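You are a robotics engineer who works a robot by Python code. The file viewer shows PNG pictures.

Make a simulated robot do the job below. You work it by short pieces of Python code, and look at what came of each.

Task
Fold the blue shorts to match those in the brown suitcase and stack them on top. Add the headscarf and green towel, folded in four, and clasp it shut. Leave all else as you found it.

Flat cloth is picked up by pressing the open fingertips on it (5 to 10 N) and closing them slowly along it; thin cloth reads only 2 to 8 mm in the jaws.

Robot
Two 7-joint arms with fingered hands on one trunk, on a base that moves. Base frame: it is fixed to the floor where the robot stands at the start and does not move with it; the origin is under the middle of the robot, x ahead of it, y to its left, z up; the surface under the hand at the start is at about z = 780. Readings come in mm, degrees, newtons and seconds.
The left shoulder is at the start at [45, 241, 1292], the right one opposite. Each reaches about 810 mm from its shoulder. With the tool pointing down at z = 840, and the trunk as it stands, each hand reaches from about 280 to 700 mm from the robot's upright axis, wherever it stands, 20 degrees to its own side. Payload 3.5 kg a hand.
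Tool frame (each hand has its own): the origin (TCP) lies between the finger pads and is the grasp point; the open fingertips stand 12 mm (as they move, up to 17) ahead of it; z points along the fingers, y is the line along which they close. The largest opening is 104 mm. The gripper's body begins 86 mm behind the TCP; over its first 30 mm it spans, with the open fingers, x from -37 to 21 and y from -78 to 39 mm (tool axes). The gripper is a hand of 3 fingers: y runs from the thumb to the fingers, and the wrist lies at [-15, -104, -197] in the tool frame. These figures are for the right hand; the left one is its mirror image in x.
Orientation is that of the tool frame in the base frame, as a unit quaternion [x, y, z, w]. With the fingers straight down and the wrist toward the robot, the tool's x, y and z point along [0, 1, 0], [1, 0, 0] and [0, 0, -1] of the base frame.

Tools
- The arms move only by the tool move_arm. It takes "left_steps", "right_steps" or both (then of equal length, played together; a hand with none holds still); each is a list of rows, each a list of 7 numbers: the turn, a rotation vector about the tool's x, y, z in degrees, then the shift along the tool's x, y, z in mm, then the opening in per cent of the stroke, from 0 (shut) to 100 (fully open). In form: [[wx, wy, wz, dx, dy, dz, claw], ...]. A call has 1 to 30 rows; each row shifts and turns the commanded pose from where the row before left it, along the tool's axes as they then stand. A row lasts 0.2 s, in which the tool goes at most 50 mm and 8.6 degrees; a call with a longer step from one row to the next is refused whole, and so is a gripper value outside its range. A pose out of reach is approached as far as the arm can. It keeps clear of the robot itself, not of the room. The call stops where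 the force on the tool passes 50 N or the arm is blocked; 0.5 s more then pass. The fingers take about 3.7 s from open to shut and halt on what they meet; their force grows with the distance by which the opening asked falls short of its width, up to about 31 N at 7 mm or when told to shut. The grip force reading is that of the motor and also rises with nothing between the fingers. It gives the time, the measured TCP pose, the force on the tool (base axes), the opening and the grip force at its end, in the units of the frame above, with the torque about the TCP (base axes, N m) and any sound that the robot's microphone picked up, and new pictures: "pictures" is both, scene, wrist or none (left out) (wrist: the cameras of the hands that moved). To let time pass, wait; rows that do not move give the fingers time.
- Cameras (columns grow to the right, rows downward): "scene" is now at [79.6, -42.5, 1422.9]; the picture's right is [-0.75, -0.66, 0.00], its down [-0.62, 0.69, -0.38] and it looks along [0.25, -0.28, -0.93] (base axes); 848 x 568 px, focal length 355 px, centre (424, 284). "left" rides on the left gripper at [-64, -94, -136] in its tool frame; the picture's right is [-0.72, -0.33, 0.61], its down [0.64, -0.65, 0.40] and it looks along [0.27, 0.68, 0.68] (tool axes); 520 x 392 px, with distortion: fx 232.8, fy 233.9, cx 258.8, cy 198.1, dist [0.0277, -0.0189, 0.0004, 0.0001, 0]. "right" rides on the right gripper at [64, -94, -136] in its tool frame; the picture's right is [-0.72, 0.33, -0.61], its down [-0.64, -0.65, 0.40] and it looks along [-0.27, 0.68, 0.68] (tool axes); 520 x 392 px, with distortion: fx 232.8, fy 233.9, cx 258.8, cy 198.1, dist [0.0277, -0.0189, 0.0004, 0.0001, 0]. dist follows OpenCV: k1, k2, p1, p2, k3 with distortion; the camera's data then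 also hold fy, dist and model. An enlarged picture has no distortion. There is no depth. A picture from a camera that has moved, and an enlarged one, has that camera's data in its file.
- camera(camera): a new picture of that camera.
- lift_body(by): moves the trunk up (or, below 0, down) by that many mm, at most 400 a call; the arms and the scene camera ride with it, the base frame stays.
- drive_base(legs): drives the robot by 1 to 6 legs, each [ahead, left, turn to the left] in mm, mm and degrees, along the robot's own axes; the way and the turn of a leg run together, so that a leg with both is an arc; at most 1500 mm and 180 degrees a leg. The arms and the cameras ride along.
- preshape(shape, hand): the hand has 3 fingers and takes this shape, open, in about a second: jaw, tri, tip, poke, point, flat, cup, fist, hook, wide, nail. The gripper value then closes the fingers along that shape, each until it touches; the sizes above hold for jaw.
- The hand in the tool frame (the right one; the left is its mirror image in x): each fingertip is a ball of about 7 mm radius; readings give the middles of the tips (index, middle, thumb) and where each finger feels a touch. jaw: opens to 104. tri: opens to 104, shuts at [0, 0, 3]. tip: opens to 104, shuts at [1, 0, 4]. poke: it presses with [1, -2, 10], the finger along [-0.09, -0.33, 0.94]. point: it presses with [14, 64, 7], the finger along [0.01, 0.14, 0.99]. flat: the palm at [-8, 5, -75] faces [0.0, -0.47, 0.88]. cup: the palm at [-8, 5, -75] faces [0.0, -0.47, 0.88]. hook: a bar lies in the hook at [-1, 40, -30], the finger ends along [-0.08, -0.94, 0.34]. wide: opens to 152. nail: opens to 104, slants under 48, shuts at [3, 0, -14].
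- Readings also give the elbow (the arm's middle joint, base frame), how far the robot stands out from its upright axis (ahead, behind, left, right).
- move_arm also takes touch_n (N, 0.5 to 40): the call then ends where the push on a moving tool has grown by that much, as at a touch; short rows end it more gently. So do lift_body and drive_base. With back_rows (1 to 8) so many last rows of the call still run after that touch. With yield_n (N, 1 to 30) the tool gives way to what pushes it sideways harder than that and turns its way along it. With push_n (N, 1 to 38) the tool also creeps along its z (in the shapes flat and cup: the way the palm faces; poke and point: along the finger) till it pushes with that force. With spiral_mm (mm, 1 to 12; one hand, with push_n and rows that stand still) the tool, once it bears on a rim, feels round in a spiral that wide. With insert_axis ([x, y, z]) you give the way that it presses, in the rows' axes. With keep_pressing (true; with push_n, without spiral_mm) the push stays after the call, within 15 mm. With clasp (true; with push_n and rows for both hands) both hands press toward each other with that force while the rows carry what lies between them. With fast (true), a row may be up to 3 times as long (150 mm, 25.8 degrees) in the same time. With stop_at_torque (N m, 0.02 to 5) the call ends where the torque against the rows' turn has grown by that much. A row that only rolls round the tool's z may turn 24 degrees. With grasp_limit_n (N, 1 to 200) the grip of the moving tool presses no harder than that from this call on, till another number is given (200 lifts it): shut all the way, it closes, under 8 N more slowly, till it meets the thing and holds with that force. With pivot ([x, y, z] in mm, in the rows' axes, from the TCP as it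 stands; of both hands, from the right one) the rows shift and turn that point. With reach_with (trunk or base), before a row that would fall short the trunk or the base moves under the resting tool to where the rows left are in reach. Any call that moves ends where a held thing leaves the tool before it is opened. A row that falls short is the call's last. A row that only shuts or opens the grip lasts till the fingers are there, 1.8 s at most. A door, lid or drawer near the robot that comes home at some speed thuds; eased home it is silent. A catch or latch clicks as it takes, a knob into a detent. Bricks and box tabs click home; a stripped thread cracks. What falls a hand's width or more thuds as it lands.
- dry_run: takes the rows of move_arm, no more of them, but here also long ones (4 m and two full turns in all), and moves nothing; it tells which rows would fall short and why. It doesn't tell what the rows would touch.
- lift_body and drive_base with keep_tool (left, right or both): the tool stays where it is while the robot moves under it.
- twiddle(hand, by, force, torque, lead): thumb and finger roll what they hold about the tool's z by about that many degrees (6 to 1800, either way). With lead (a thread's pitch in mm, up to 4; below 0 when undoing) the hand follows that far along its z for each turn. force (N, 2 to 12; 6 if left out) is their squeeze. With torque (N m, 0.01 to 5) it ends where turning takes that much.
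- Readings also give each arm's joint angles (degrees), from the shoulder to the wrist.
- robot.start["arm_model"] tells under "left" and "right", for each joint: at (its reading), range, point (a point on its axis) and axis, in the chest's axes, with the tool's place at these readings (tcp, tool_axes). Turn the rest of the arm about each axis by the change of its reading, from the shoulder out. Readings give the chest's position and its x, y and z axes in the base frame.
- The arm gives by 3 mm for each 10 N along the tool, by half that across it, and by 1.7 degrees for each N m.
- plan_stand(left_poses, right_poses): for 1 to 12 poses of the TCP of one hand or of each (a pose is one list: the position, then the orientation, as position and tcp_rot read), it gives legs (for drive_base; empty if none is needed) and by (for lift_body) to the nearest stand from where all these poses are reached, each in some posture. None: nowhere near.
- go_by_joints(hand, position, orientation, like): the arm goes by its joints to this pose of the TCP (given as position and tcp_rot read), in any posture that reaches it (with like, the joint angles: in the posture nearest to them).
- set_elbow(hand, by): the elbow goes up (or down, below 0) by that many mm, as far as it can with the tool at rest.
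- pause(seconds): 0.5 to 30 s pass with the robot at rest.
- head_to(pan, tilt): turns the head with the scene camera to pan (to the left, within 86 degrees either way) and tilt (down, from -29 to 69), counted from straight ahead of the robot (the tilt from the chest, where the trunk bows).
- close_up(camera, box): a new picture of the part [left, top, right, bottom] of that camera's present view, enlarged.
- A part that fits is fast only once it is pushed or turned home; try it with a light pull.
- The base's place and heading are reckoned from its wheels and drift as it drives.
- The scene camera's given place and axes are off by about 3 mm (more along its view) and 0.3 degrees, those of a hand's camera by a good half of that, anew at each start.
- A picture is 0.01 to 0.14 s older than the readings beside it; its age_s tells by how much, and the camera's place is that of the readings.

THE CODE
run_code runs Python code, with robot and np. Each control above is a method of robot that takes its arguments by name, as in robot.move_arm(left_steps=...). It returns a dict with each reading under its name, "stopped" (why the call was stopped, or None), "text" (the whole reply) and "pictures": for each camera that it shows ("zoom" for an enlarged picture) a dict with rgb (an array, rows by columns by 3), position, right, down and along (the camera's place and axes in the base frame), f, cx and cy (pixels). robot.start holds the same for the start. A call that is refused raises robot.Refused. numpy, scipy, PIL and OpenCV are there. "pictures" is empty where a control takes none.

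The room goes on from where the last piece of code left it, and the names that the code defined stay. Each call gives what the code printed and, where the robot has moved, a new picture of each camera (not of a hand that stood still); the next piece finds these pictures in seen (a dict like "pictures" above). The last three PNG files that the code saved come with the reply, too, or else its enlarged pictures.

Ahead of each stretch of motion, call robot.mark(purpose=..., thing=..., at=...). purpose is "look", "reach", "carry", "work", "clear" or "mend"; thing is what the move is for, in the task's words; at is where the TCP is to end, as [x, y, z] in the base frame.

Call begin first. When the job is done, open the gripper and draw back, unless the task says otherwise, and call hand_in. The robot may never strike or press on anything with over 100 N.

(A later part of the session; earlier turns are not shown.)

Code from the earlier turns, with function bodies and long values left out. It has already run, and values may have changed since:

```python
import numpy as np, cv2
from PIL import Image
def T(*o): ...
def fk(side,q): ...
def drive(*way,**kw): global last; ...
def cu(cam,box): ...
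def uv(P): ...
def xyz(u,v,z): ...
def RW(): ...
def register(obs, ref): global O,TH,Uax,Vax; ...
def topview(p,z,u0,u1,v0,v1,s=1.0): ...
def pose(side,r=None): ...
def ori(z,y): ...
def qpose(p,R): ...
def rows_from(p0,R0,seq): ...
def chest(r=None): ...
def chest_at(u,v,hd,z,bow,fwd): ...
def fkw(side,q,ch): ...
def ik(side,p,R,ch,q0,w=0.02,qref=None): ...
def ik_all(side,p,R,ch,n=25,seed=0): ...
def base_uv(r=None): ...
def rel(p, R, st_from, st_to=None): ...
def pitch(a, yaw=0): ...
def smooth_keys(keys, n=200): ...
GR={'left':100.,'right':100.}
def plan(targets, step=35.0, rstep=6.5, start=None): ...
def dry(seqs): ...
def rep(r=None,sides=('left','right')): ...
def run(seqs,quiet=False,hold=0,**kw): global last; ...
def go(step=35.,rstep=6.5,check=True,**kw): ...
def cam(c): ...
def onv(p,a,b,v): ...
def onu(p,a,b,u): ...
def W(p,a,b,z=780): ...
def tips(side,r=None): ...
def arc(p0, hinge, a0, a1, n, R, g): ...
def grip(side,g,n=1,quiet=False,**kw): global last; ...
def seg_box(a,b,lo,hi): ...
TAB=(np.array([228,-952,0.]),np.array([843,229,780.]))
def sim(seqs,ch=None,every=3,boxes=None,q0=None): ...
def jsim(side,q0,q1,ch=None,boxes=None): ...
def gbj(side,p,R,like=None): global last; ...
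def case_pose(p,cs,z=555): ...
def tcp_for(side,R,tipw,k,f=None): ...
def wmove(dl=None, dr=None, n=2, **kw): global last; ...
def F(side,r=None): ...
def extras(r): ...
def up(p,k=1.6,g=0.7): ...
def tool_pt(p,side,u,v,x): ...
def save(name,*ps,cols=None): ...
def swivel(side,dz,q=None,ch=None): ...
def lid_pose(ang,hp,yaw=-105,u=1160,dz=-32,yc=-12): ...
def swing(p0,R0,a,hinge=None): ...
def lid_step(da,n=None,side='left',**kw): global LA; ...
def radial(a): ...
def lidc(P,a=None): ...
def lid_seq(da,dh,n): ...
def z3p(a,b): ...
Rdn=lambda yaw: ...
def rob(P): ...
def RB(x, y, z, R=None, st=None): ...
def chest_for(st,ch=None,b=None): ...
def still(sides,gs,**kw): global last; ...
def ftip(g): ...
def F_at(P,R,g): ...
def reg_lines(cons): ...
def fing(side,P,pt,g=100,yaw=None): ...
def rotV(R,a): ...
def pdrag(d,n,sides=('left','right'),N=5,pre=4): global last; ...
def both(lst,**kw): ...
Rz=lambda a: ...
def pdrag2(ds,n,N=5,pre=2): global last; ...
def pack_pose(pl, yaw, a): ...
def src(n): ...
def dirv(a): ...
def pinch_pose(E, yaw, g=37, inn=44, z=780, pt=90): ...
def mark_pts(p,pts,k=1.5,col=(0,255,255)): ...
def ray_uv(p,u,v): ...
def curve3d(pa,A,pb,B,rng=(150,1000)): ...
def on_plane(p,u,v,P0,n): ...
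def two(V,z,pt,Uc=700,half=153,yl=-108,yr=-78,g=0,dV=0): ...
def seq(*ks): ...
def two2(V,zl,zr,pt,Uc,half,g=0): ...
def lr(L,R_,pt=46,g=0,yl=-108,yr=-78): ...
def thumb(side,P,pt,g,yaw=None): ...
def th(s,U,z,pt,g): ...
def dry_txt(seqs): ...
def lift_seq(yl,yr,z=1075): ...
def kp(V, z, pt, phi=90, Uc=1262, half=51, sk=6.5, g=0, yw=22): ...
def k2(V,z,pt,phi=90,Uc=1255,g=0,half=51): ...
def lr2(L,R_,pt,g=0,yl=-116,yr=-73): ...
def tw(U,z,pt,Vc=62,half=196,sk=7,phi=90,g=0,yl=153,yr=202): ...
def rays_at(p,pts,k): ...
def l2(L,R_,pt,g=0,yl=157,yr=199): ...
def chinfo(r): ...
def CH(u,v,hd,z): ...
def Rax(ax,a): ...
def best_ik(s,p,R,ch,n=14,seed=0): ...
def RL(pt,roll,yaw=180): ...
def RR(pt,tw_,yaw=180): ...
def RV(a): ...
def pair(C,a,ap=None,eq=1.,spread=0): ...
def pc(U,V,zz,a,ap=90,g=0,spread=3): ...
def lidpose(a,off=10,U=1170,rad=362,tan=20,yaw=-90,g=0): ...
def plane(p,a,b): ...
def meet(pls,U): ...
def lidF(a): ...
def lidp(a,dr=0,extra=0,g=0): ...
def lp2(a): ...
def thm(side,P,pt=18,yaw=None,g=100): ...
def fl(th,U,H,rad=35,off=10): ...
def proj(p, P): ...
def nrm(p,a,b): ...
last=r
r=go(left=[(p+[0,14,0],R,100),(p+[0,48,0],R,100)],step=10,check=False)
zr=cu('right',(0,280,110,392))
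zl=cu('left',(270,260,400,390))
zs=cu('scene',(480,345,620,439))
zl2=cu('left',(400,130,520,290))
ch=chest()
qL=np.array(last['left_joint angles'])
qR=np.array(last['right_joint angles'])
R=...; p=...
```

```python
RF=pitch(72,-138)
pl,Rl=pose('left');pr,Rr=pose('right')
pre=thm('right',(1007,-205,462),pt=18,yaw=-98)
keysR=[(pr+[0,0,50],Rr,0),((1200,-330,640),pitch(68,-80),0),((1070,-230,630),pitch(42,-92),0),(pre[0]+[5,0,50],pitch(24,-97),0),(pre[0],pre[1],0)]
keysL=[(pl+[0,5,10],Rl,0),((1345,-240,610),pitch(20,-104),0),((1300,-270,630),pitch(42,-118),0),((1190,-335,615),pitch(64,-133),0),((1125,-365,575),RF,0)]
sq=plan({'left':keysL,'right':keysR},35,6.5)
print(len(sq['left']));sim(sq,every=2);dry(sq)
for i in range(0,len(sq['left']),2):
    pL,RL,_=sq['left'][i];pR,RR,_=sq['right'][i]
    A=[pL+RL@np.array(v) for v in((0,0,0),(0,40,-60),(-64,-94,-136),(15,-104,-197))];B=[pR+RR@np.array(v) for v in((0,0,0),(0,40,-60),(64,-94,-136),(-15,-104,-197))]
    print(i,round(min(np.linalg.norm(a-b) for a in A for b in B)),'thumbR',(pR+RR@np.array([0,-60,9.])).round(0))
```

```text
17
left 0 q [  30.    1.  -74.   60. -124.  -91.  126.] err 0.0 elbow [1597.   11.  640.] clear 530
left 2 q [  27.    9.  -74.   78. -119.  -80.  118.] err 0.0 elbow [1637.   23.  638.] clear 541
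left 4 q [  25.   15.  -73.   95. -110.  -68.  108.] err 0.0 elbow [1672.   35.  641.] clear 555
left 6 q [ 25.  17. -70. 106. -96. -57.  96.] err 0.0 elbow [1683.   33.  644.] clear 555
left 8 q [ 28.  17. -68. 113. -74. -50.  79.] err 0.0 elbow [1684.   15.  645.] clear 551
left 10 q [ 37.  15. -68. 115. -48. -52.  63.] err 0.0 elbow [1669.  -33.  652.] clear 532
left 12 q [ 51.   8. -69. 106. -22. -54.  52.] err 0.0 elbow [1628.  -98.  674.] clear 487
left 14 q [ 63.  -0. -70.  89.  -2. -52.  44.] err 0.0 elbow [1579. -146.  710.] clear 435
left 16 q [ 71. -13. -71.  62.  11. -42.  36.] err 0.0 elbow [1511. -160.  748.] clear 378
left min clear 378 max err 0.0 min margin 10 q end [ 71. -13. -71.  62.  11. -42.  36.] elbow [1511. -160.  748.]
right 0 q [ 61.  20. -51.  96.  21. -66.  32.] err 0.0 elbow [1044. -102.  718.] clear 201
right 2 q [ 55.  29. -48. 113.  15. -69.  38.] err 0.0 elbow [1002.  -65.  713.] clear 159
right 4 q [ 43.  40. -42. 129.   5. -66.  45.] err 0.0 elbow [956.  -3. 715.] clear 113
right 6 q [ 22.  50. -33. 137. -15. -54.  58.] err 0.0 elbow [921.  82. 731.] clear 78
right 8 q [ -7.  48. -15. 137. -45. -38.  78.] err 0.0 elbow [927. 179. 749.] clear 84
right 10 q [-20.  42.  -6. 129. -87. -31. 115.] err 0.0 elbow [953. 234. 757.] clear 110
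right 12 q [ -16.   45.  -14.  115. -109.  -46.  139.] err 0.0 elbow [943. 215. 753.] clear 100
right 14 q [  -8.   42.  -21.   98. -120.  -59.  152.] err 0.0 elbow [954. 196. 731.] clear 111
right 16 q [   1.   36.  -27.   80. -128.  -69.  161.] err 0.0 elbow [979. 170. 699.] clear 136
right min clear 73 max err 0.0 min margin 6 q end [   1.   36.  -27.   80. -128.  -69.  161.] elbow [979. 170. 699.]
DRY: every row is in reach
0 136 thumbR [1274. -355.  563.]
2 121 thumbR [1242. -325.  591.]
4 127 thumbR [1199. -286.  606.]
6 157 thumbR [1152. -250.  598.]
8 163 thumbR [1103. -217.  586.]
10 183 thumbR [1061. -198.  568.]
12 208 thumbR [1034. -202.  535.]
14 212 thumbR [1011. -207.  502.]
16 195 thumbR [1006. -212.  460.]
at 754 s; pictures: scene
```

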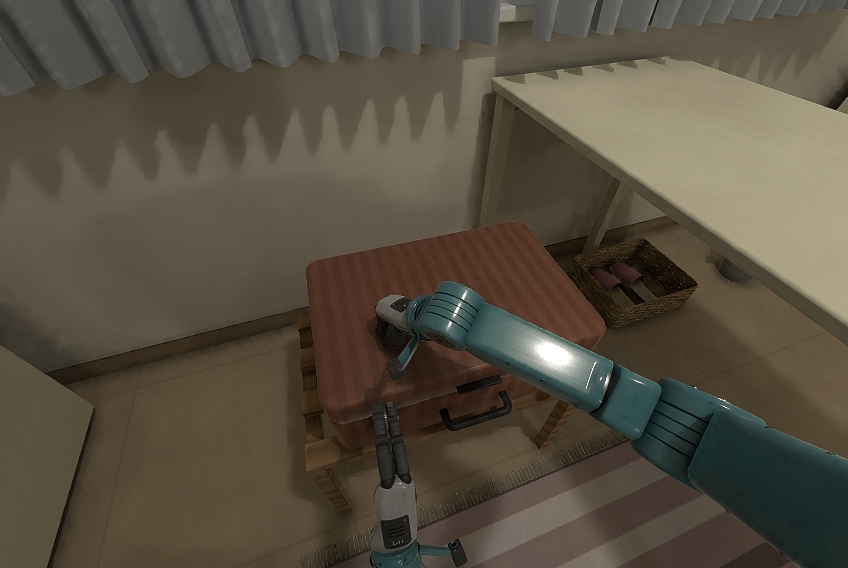

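```python
pre=thm('right',(1007,-208,462),pt=18,yaw=-99)
keysR=[(pr+[-5,0,45],pitch(80,-74),0),((1215,-385,600),pitch(56,-84),0),((1130,-320,600),pitch(32,-94),0),((1060,-250,575),pitch(20,-99),0),(pre[0],pre[1],0)]
keysL=[(pl+[0,8,8],Rl,0),((1350,-235,595),pitch(18,-104),0),((1320,-260,615),pitch(38,-116),0),((1220,-330,610),pitch(60,-131),0),((1130,-362,572),RF,0)]
sq=plan({'left':keysL,'right':keysR},35,6.5)
print(len(sq['left']));sim(sq,every=2);dry(sq)
for i in range(0,len(sq['left']),2):
    pL,RL,_=sq['left'][i];pR,RR,_=sq['right'][i]
    A=[pL+RL@np.array(v) for v in((0,0,0),(0,40,-60),(-64,-94,-136),(15,-104,-197))];B=[pR+RR@np.array(v) for v in((0,0,0),(0,40,-60),(64,-94,-136),(-15,-104,-197))]
    print(i,round(min(np.linalg.norm(a-b) for a in A for b in B)),'camR',B[2].round(0),'lowR',(pR+RR@np.array([0,-60,-70.])).round(0),'camL',A[2].round(0))
```

```text
17
left 0 q [  30.    1.  -74.   60. -124.  -91.  126.] err 0.0 elbow [1597.   13.  640.] clear 530
left 2 q [  27.    8.  -74.   76. -120.  -82.  120.] err 0.0 elbow [1635.   24.  638.] clear 543
left 4 q [  25.   15.  -74.   90. -113.  -72.  113.] err 0.0 elbow [1670.   34.  641.] clear 558
left 6 q [  25.   18.  -72.  102. -101.  -60.  103.] err 0.0 elbow [1689.   33.  645.] clear 564
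left 8 q [ 27.  20. -69. 112. -80. -50.  86.] err 0.0 elbow [1697.   21.  648.] clear 563
left 10 q [ 37.  17. -69. 113. -51. -49.  68.] err 0.0 elbow [1679.  -32.  653.] clear 539
left 12 q [ 52.  12. -71. 106. -24. -52.  56.] err 0.0 elbow [1644. -101.  677.] clear 500
left 14 q [ 63.   2. -72.  90.  -4. -49.  48.] err 0.0 elbow [1593. -147.  709.] clear 447
left 16 q [ 72. -11. -74.  64.  11. -42.  39.] err 0.0 elbow [1519. -165.  749.] clear 383
left min clear 383 max err 0.0 min margin 12 q end [ 72. -11. -74.  64.  11. -42.  39.] elbow [1519. -165.  749.]
right 0 q [ 59.  21. -51.  99.  16. -65.  35.] err 0.0 elbow [1041.  -91.  711.] clear 198
right 2 q [ 50.  27. -48. 109.   2. -60.  42.] err 0.0 elbow [1015.  -49.  696.] clear 172
right 4 q [ 38.  30. -42. 114. -16. -50.  51.] err 0.0 elbow [1000.    7.  682.] clear 157
right 6 q [ 22.  30. -33. 117. -41. -38.  64.] err 0.0 elbow [1004.   79.  669.] clear 161
right 8 q [  9.  28. -25. 115. -79. -31.  96.] err 0.0 elbow [1012.  138.  671.] clear 169
right 10 q [   5.   35.  -29.  110. -101.  -44.  122.] err 0.0 elbow [983. 152. 691.] clear 140
right 12 q [   2.   39.  -31.  104. -111.  -56.  135.] err 0.0 elbow [969. 163. 704.] clear 126
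right 14 q [   2.   40.  -32.   94. -117.  -66.  146.] err 0.0 elbow [963. 164. 709.] clear 120
right 16 q [   4.   40.  -34.   80. -121.  -73.  157.] err 0.0 elbow [966. 155. 704.] clear 123
right min clear 120 max err 0.0 min margin 15 q end [   4.   40.  -34.   80. -121.  -73.  157.] elbow [966. 155. 704.]
DRY: every row is in reach
0 128 camR [1317. -284.  698.] lowR [1268. -344.  638.] camL [1292. -102.  485.]
2 106 camR [1294. -256.  690.] lowR [1242. -322.  640.] camL [1306.  -85.  510.]
4 101 camR [1269. -231.  666.] lowR [1213. -301.  628.] camL [1322.  -69.  540.]
6 112 camR [1242. -198.  636.] lowR [1181. -270.  611.] camL [1330.  -69.  574.]
8 141 camR [1215. -168.  603.] lowR [1148. -239.  592.] camL [1334.  -79.  612.]
10 149 camR [1188. -141.  574.] lowR [1117. -209.  573.] camL [1317. -109.  642.]
12 176 camR [1161. -114.  546.] lowR [1087. -179.  552.] camL [1286. -153.  668.]
14 183 camR [1129.  -94.  512.] lowR [1054. -156.  522.] camL [1241. -192.  678.]
16 193 camR [1092.  -78.  472.] lowR [1018. -140.  484.] camL [1185. -226.  672.]
at 756 s; pictures: scene
```

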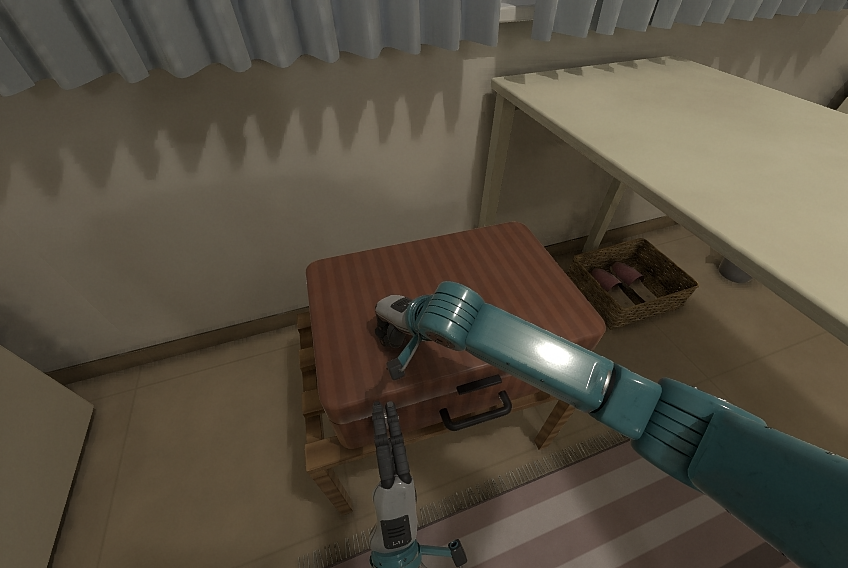

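```python
robot.mark(purpose='reach',thing='right clasp of the suitcase',at=list(xyz(*pre[0])))
r=robot.preshape(shape='fist',hand='left');last=r;GR['left']=0
pl,Rl=pose('left');pr,Rr=pose('right')
r=go(left=[(pl+[2,8,8],Rl,0)],right=[(pr+[-8,0,52],pitch(84,-73),0)],step=26,check=False,quiet=True)
keysR=[((1215,-385,600),pitch(56,-84),0),((1130,-320,600),pitch(32,-94),0),((1060,-250,575),pitch(20,-99),0),(pre[0],pre[1],0)]
keysL=[((1352,-232,595),pitch(18,-104),0),((1325,-255,615),pitch(38,-116),0),((1220,-330,610),pitch(60,-131),0),((1130,-362,572),RF,0)]
sq=plan({'left':keysL,'right':keysR},35,6.5);n=len(sq['left']);print(n)
r=run({s:v[:10] for s,v in sq.items()})
```

```text
16
left p [1296.9 -274.6  613.6] z [-0.35 -0.63 -0.69] y [-0.36 -0.59  0.72] F [2.6 1.2 0. ] open 0.0 grip 0.0 elb [1678.   -1.  646.] q [ 30.  16. -64. 114. -55. -45.  65.]
right p [1112.1 -302.8  593.9] z [-0.08 -0.87 -0.48] y [-0.03 -0.48  0.87] F [-0.8 -1.8  1.5] open 0.0 grip 0.2 elb [1003.  162.  683.] q [   3.   30.  -24.  111. -104.  -37.  122.]
t 763.0 stopped None {"left joints allow a turn about the tool's z of": [140.0, -40.0], "right joints allow a turn about the tool's z of": [70.0, -270.0], 'stops so far': 1}
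at 763 s; pictures: scene, right, left
```

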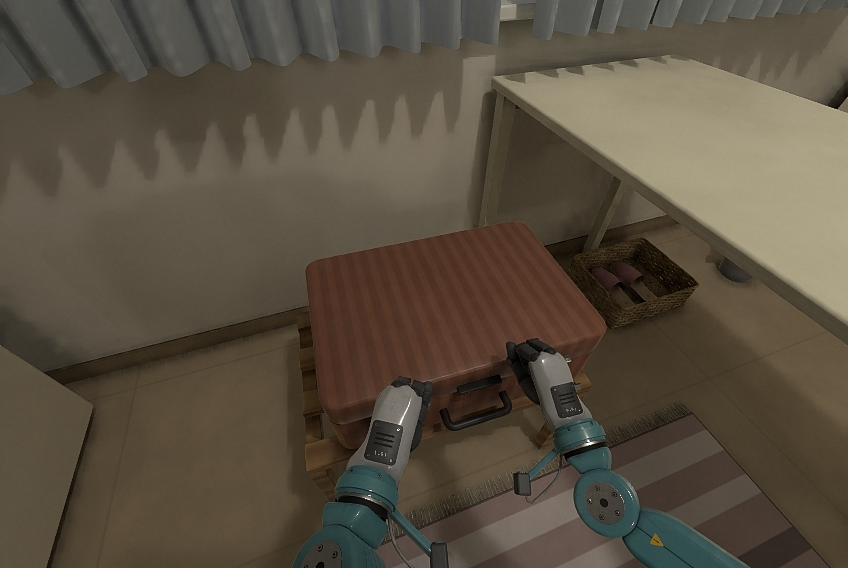

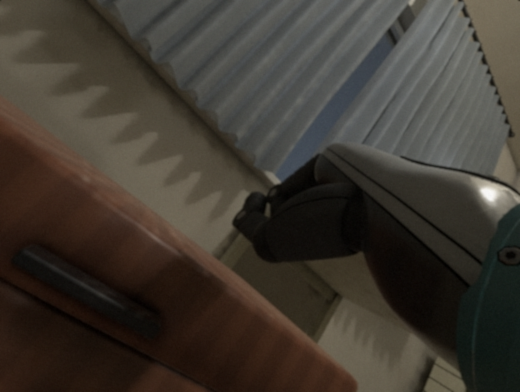

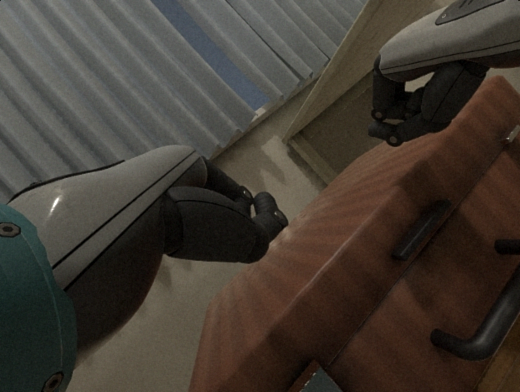

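```python
r=run({s:v[10:] for s,v in sq.items()})
r=robot.preshape(shape='jaw',hand='right');last=r;GR['right']=100;rep(r);print(tips('right'))
```

```text
left p [1130.6 -362.3  572.5] z [-0.23 -0.21 -0.95] y [-0.71 -0.64  0.31] F [ 1.2  0.  -0.1] open 0.0 grip 0.1 elb [1523. -177.  758.] q [ 75. -10. -79.  64.  12. -42.  44.]
right p [1004.7 -223.7  519.5] z [-0.15 -0.94 -0.3 ] y [-0.05 -0.3   0.95] F [-0.3 -3.4  2.1] open 0.0 grip 0.1 elb [976. 162. 699.] q [   2.   37.  -30.   80. -125.  -71.  159.]
t 764.7 stopped None {"left joints allow a turn about the tool's z of": [20.0, -40.0], "right joints allow a turn about the tool's z of": [40.0, -170.0], 'stops so far': 1}
left p [1130.4 -362.5  572.1] z [-0.23 -0.21 -0.95] y [-0.7  -0.64  0.31] F [ 1.6 -0.  -0.2] open 0.0 grip 0.1 elb [1523. -177.  757.] q [ 75. -10. -79.  64.  12. -42.  44.]
right p [1004.7 -223.8  519.6] z [-0.15 -0.94 -0.3 ] y [-0.05 -0.3   0.95] F [-0.8 -3.4  1.9] open 93.4 grip 0.2 elb [975. 163. 699.] q [   2.   37.  -30.   80. -125.  -71.  159.]
t 765.6 stopped None {'stops so far': 1}
[[1008.2 -246.1  567.1]
 [ 990.6 -241.2  564.6]
 [1009.2 -211.9  469.6]]
at 766 s; pictures: scene, right, left
```

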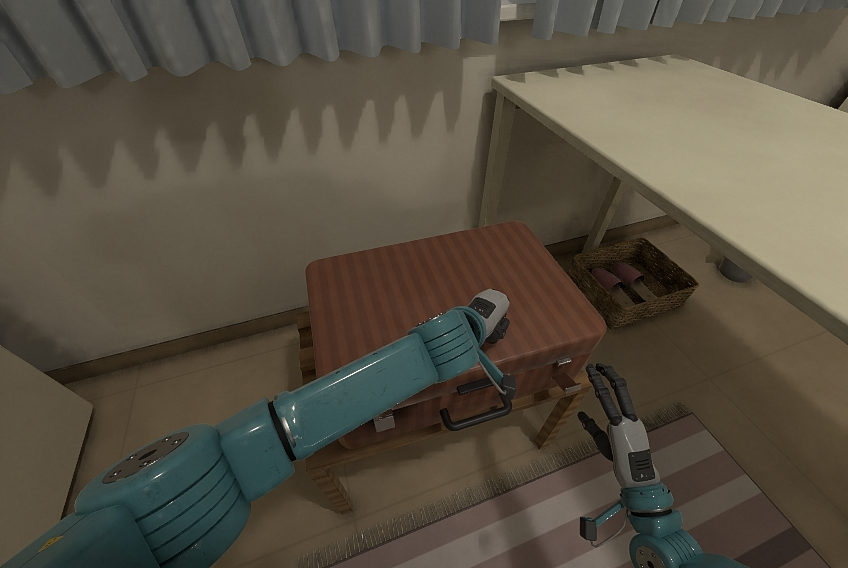

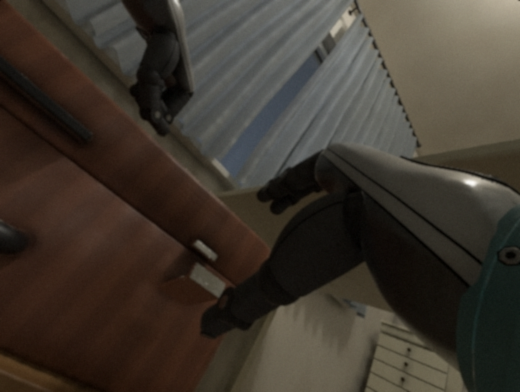

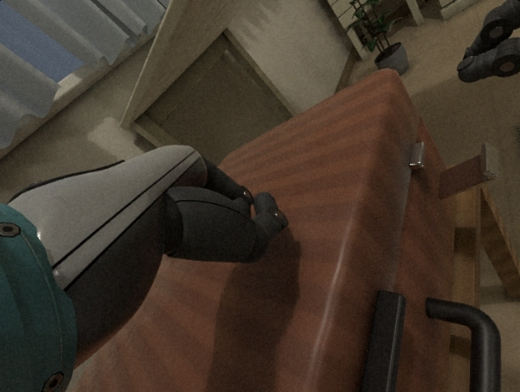

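```python
zs=cu('scene',(535,350,605,402));Image.fromarray(up(zs,1.2,0.6)).save('z1.png')
zl=cu('left',(395,115,520,215));Image.fromarray(up(zl,2,0.55)).save('z2.png')
zr=cu('right',(150,225,260,315));Image.fromarray(up(zr,2,0.55)).save('z3.png')
```

```text
at 769 s; pictures: z1.png, z2.png, z3.png
```

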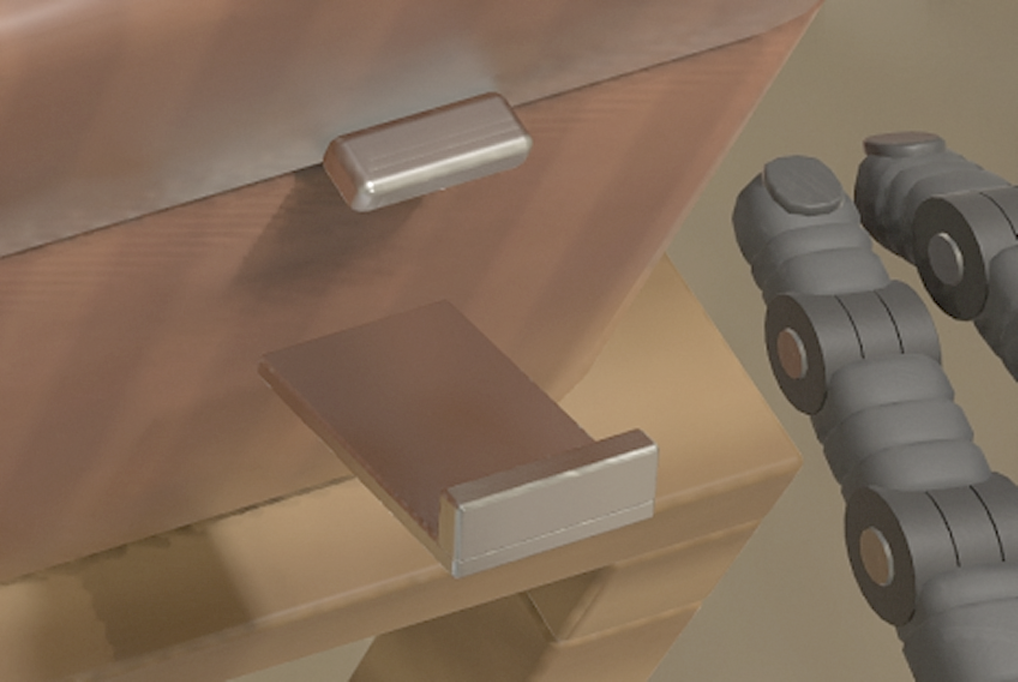

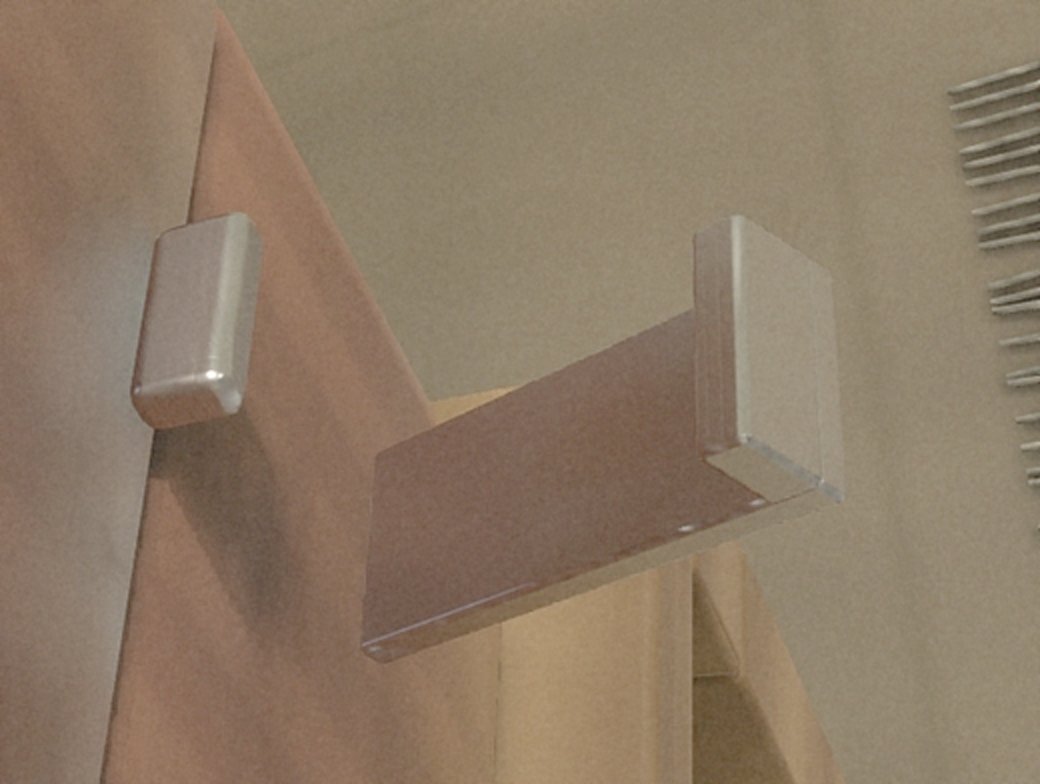

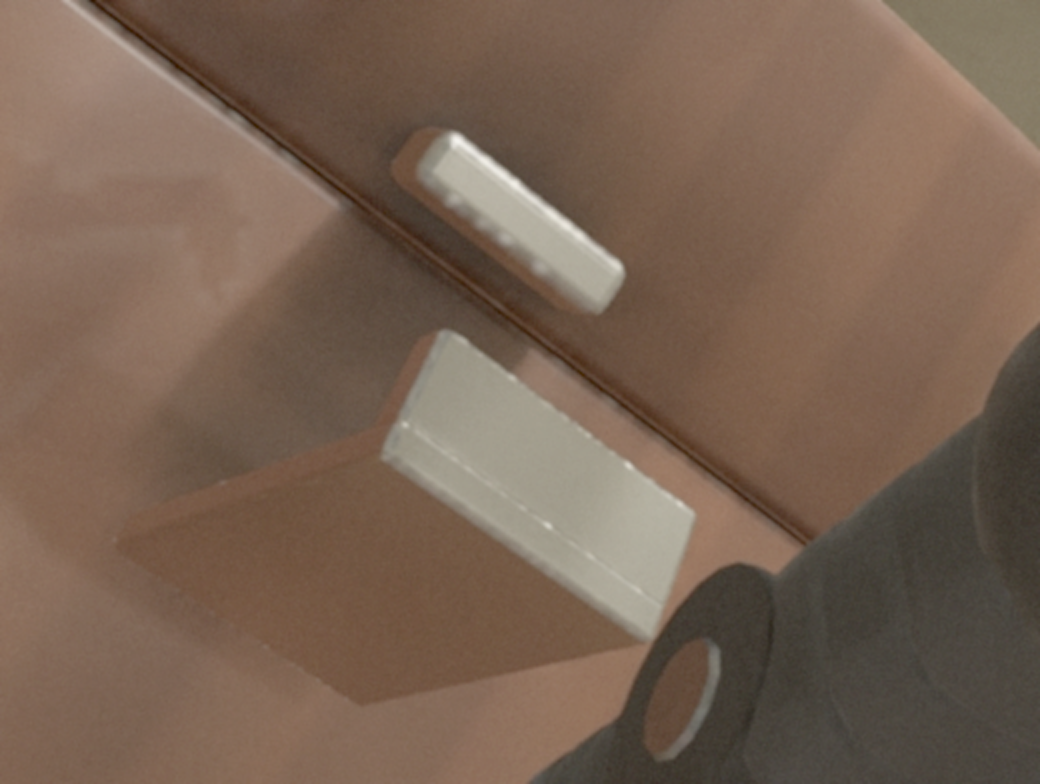

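```python
def S(u,v):return (zs,u/1.2,v/1.2)
def L_(u,v):return (zl,u/2,v/2)
def R_(u,v):return (zr,u/2,v/2)
pts={'tipL_outer':(S(457,577),L_(844,501),R_(384,461)),'tipR_outer':(S(654,515),L_(832,281),R_(652,643)),'hookL':(S(460,503),L_(745,438),R_(443,330)),'hookR':(S(657,447),L_(738,216),R_(695,514)),'rootL_outer':(S(258,372),L_(384,662),R_(117,545)),'keeperL_topfront':(S(368,187),L_(218,378),R_(452,134))}
PP={}
for k,v in pts.items():
    PP[k]=T(v[1],v[2])[0];print(k,T(*v),'hands only',T(v[1],v[2]))
d=PP['tipL_outer']-PP['rootL_outer'];print('angle',np.degrees(np.arctan2(d[1],d[2])),np.linalg.norm(d))
```

```text
tipL_outer (array([1016.7, -251.2,  478.4]), [1.4, 2.3, 1.0]) hands only (array([1017.5, -251.2,  478.3]), [1.6, 1.6])
tipR_outer (array([ 985.3, -250.5,  478.3]), [1.7, 2.9, 1.4]) hands only (array([ 986.6, -250.2,  478.2]), [2.0, 2.0])
hookL (array([1016.9, -256.3,  490.2]), [1.6, 2.3, 0.8]) hands only (array([1017.9, -256. ,  490. ]), [1.5, 1.5])
hookR (array([ 985.5, -255.4,  489.9]), [1.3, 2.4, 1.2]) hands only (array([ 986.5, -255.2,  489.8]), [1.7, 1.7])
rootL_outer (array([1016.4, -293.6,  460.8]), [1.1, 2.0, 0.9]) hands only (array([1017.1, -293.3,  460.7]), [1.5, 1.5])
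keeperL_topfront (array([1013.6, -294.3,  510.7]), [1.5, 2.5, 1.1]) hands only (array([1014.6, -293.8,  510.5]), [1.7, 1.7])
angle 67.30651793843188 45.58313791382361
at 769 s; pictures: none, as the robot has not moved
```

```python
HR=(-298.4,468.3);UR=1002.
robot.mark(purpose='work',thing='suitcase lid (hold it down)',at=list(xyz(1126,-366,544)))
t0=thm('right',(UR,-232,456),pt=14,yaw=-100)
r=go(left=[((1126,-366,553),RF,0)],right=[t0],step=8,check=True)
r=go(left=[((1126,-366,538),RF,0)],step=3,touch_n=4,check=False)
p,R=pose('left');d=R.T@np.array([0.6,0.8,0])*1.0
r=robot.move_arm(left_steps=[[0,0,0,*map(float,d),0]]*6,push_n=35,keep_pressing=True);last=r;rep(r)
print(tips('right')[2],r['right_fingertips'])
```

```text
DRY: every row is in reach
left p [1126.  -365.8  553.6] z [-0.23 -0.21 -0.95] y [-0.7  -0.64  0.31] F [ 1.2  0.1 -0.3] open 0.0 grip 0.1 elb [1515. -180.  766.] q [ 78. -12. -85.  59.  13. -37.  51.]
right p [1000.1 -244.4  514. ] z [-0.17 -0.96 -0.24] y [-0.04 -0.24  0.97] F [-2.2 -3.4  1.3] open 97.4 grip 0.0 elb [990. 138. 683.] q [   8.   34.  -31.   72. -128.  -74.  162.]
t 770.1 stopped None {"left joints allow a turn about the tool's z of": [20.0, -40.0], "right joints allow a turn about the tool's z of": [30.0, -160.0], 'stops so far': 1}
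left p [1125.2 -365.3  549.5] z [-0.23 -0.2  -0.95] y [-0.71 -0.63  0.31] F [ 0.8 -0.4  1.6] open 0.0 grip 0.0 elb [1513. -179.  765.] q [ 77. -12. -85.  58.  13. -36.  50.]
t 771.5 stopped stopped in row 4 (left hand): the force on the tool changed by as much as was asked; the commanded pose now lies on the row's line, as far along as the tool got {"left joints allow a turn about the tool's z of": [20.0, -40.0], 'stops so far': 1, 'stopped in row 4 (left hand)': "the force on the tool changed by as much as was asked; the commanded pose now lies on the row's line, as far along as the tool got"}
left p [1122.  -364.5  546.2] z [-0.26 -0.19 -0.95] y [-0.71 -0.63  0.32] F [10.2  0.4 32.7] open 0.0 grip 0.1 elb [1510. -176.  763.] q [ 76. -13. -85.  55.  13. -32.  49.]
right p [1000.7 -244.1  515.4] z [-0.17 -0.96 -0.24] y [-0.04 -0.23  0.97] F [-1.1 -4.2  1.4] open 97.4 grip 0.0 elb [990. 138. 683.] q [   9.   34.  -31.   71. -128.  -74.  162.]
t 773.3 stopped None {'left_still pressing with': 35, 'left_touch': [None, None, [-16.1, -3.9, -21.0]], "left joints allow a turn about the tool's z of": [20.0, -30.0], 'stops so far': 1}
[1003.3 -232.1  457.5] [[6.6, 59.5, 2.6], [-10.7, 59.2, 4.6], [0.5, -59.2, 1.8]]
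at 773 s; pictures: scene, right, left
```

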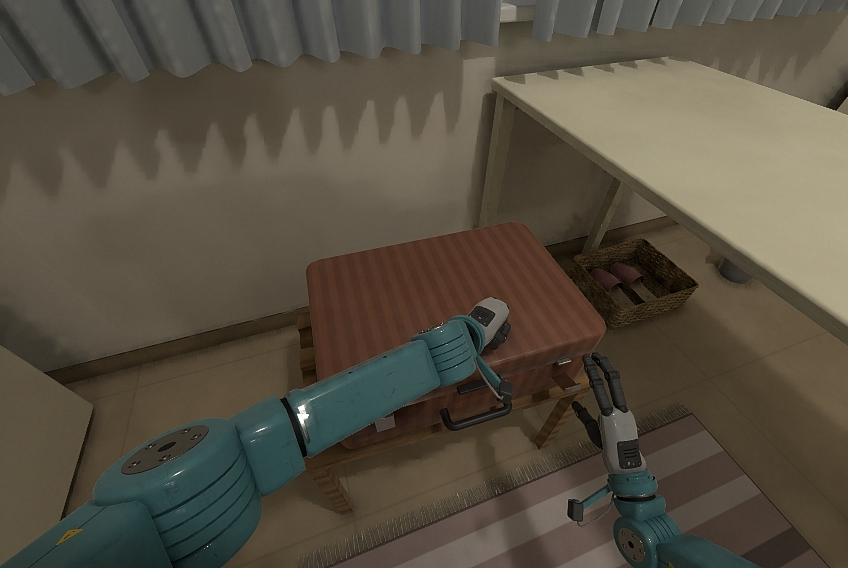

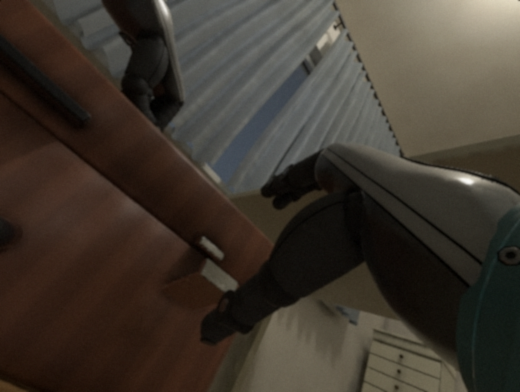

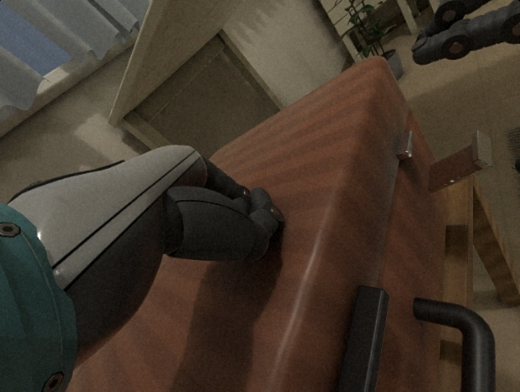

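```python
keys=[thm('right',(UR,-256,460),pt=14,yaw=-100)]
for th,rad,pt in((64,37,13),(52,38,11),(40,39,9),(28,40,7),(18,41,5),(10,42,4)):
    keys.append(thm('right',fl(th,UR,HR,rad=rad,off=16),pt=pt,yaw=-100));print(th,fl(th,UR,HR,rad=rad,off=16))
robot.mark(purpose='work',thing='right clasp of the suitcase',at=list(xyz(*keys[-1][0])))
sq=plan({'right':keys},4.5,3);sim(sq,every=0)
if dry(sq): r=run(sq,touch_n=7)
print(tips('right')[2],last['right_fingertips'][2]);rep(last,('left',))
zl=cu('left',(365,95,490,195));Image.fromarray(up(zl,1.5,0.55)).save('z2.png')
zr=cu('right',(140,260,270,380));Image.fromarray(up(zr,1.5,0.55)).save('z3.png')
```

```text
64 [1002.  -258.1  470.1]
52 [1002.  -258.6  479.1]
40 [1002.  -261.1  487.9]
28 [1002.  -265.5  496.1]
18 [1002.  -270.5  502.3]
10 [1002.  -275.3  506.9]
right min clear 145 max err 0.0 min margin 10 q end [  14.   33.  -30.   72. -130.  -78.  162.] elbow [991. 116. 680.]
DRY: every row is in reach
right p [1000.5 -277.9  565.4] z [-0.18 -0.98 -0.07] y [-0.01 -0.07  1.  ] F [-1.4 -3.9  2.8] open 101.8 grip 0.1 elb [988. 113. 679.] q [  14.   34.  -30.   72. -129.  -78.  162.]
t 778.7 stopped None {'left_still pressing with': 35, 'left_touch': [None, None, [-17.3, -5.1, -19.2]], 'right_touch': [None, None, [1.1, -57.7, 8.8]], "right joints allow a turn about the tool's z of": [30.0, -160.0], 'stops so far': 1}
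[1001.4 -275.5  506.2] [0.5, -59.2, 1.8]
left p [1121.  -365.1  546.7] z [-0.26 -0.19 -0.95] y [-0.71 -0.63  0.32] F [ 8.8 -2.6 34.5] open 0.0 grip 0.0 elb [1508. -176.  764.] q [ 77. -13. -85.  54.  14. -32.  49.]
t 778.7 stopped None {'left_still pressing with': 35, 'left_touch': [None, None, [-17.3, -5.1, -19.2]], 'right_touch': [None, None, [1.1, -57.7, 8.8]], "right joints allow a turn about the tool's z of": [30.0, -160.0], 'stops so far': 1}
at 779 s; pictures: scene, right, z2.png, z3.png
```

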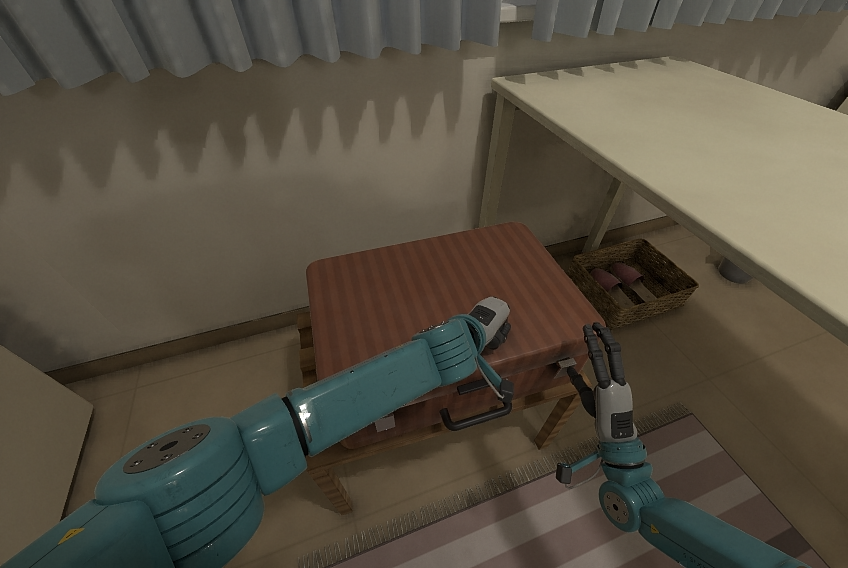

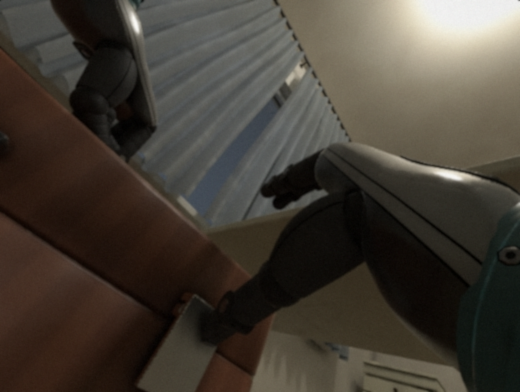

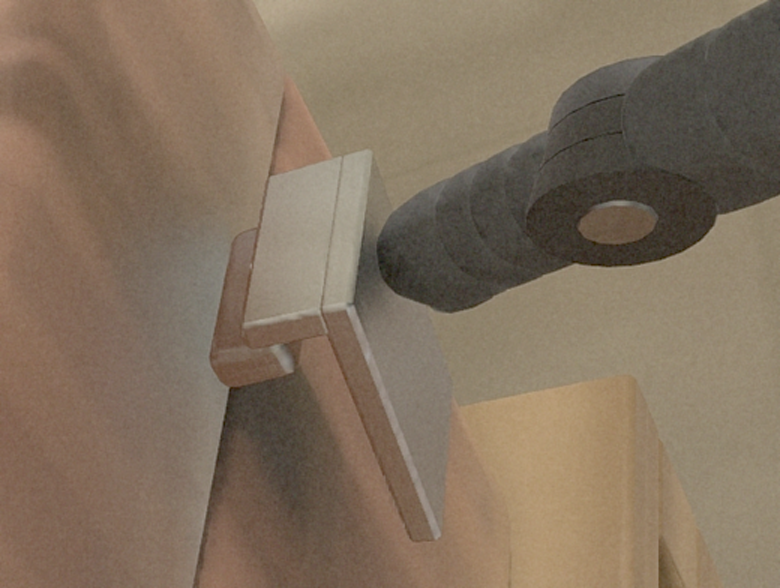

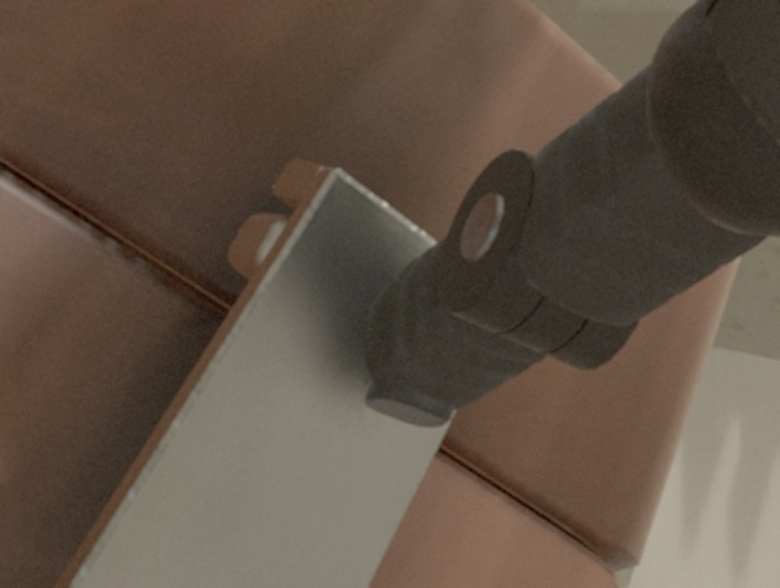

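```python
p,R=pose('right')
robot.mark(purpose='work',thing='right clasp of the suitcase',at=list(xyz(*(p+[0,-22,3]))))
r=go(right=[(p+[0.5,-2.5,3],R,100),(p+[-0.5,-22,3.5],R,100)],step=1.6,touch_n=22,check=False)
print(tips('right')[2],last['right_fingertips'][2]);rep(last,('left',))
zl=cu('left',(365,95,490,195));Image.fromarray(up(zl,1.5,0.55)).save('z2.png')
zr=cu('right',(140,260,270,380));Image.fromarray(up(zr,1.5,0.55)).save('z3.png')
```

```text
right p [1000.9 -291.8  567.3] z [-0.17 -0.98 -0.11] y [-0.01 -0.11  0.99] F [-3.6 16.6  3.5] open 96.3 grip 0.0 elb [985. 109. 681.] q [  15.   34.  -30.   74. -128.  -74.  160.]
t 782.2 stopped None {'left_still pressing with': 35, 'left_touch': [None, None, [-15.8, -3.2, -20.1]], 'right_touch': [None, None, [0.4, -62.4, 5.5]], "right joints allow a turn about the tool's z of": [30.0, -160.0], 'heard': 'click', 'stops so far': 1}
[ 999.2 -285.4  506.9] [-2.4, -60.7, 0.5]
left p [1120.8 -368.1  545.9] z [-0.26 -0.2  -0.95] y [-0.7  -0.63  0.32] F [ 8.4 -8.  35.1] open 0.0 grip 0.1 elb [1506. -175.  765.] q [ 77. -14. -85.  53.  14. -32.  49.]
t 782.2 stopped None {'left_still pressing with': 35, 'left_touch': [None, None, [-15.8, -3.2, -20.1]], 'right_touch': [None, None, [0.4, -62.4, 5.5]], "right joints allow a turn about the tool's z of": [30.0, -160.0], 'heard': 'click', 'stops so far': 1}
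at 783 s; pictures: scene, right, z2.png, z3.png
```

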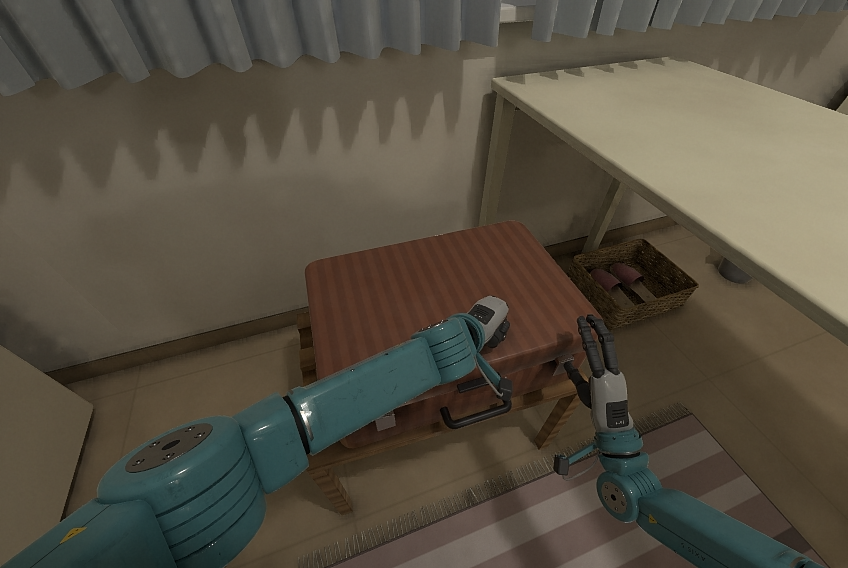

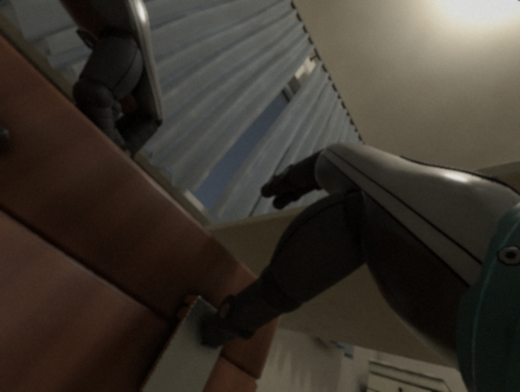

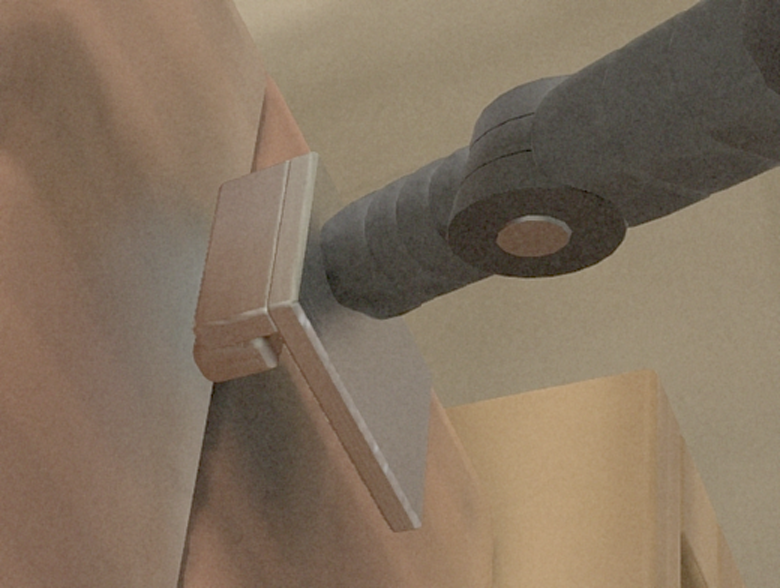

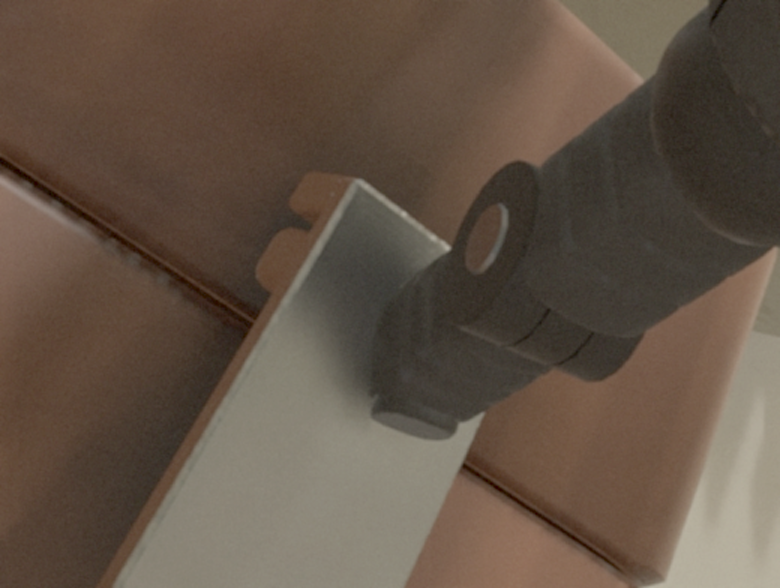

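```python
p,R=pose('right')
robot.mark(purpose='clear',thing='right clasp of the suitcase',at=list(xyz(*(p+[8,50,0]))))
r=go(right=[(p+[0,14,0],R,100),(p+[8,58,0],R,100)],step=14,check=False)
zl=cu('left',(365,95,490,195));Image.fromarray(up(zl,2,0.55)).save('z2.png')
zr=cu('right',(150,250,270,370));Image.fromarray(up(zr,2,0.55)).save('z3.png')
zs=cu('scene',(360,395,420,440));Image.fromarray(up(zs,1.2,0.55)).save('z1.png')
```

```text
right p [1008.3 -242.   567.3] z [-0.17 -0.98 -0.07] y [-0.01 -0.07  1.  ] F [-2.  -5.5  2.1] open 101.8 grip 0.1 elb [986. 140. 686.] q [   8.   34.  -30.   76. -130.  -80.  160.]
t 784.6 stopped None {'left_still pressing with': 35, 'left_touch': [None, None, [-16.4, -3.1, -19.9]], "right joints allow a turn about the tool's z of": [30.0, -160.0], 'stops so far': 1}
at 785 s; pictures: scene, right, left, z2.png, z3.png, z1.png
```

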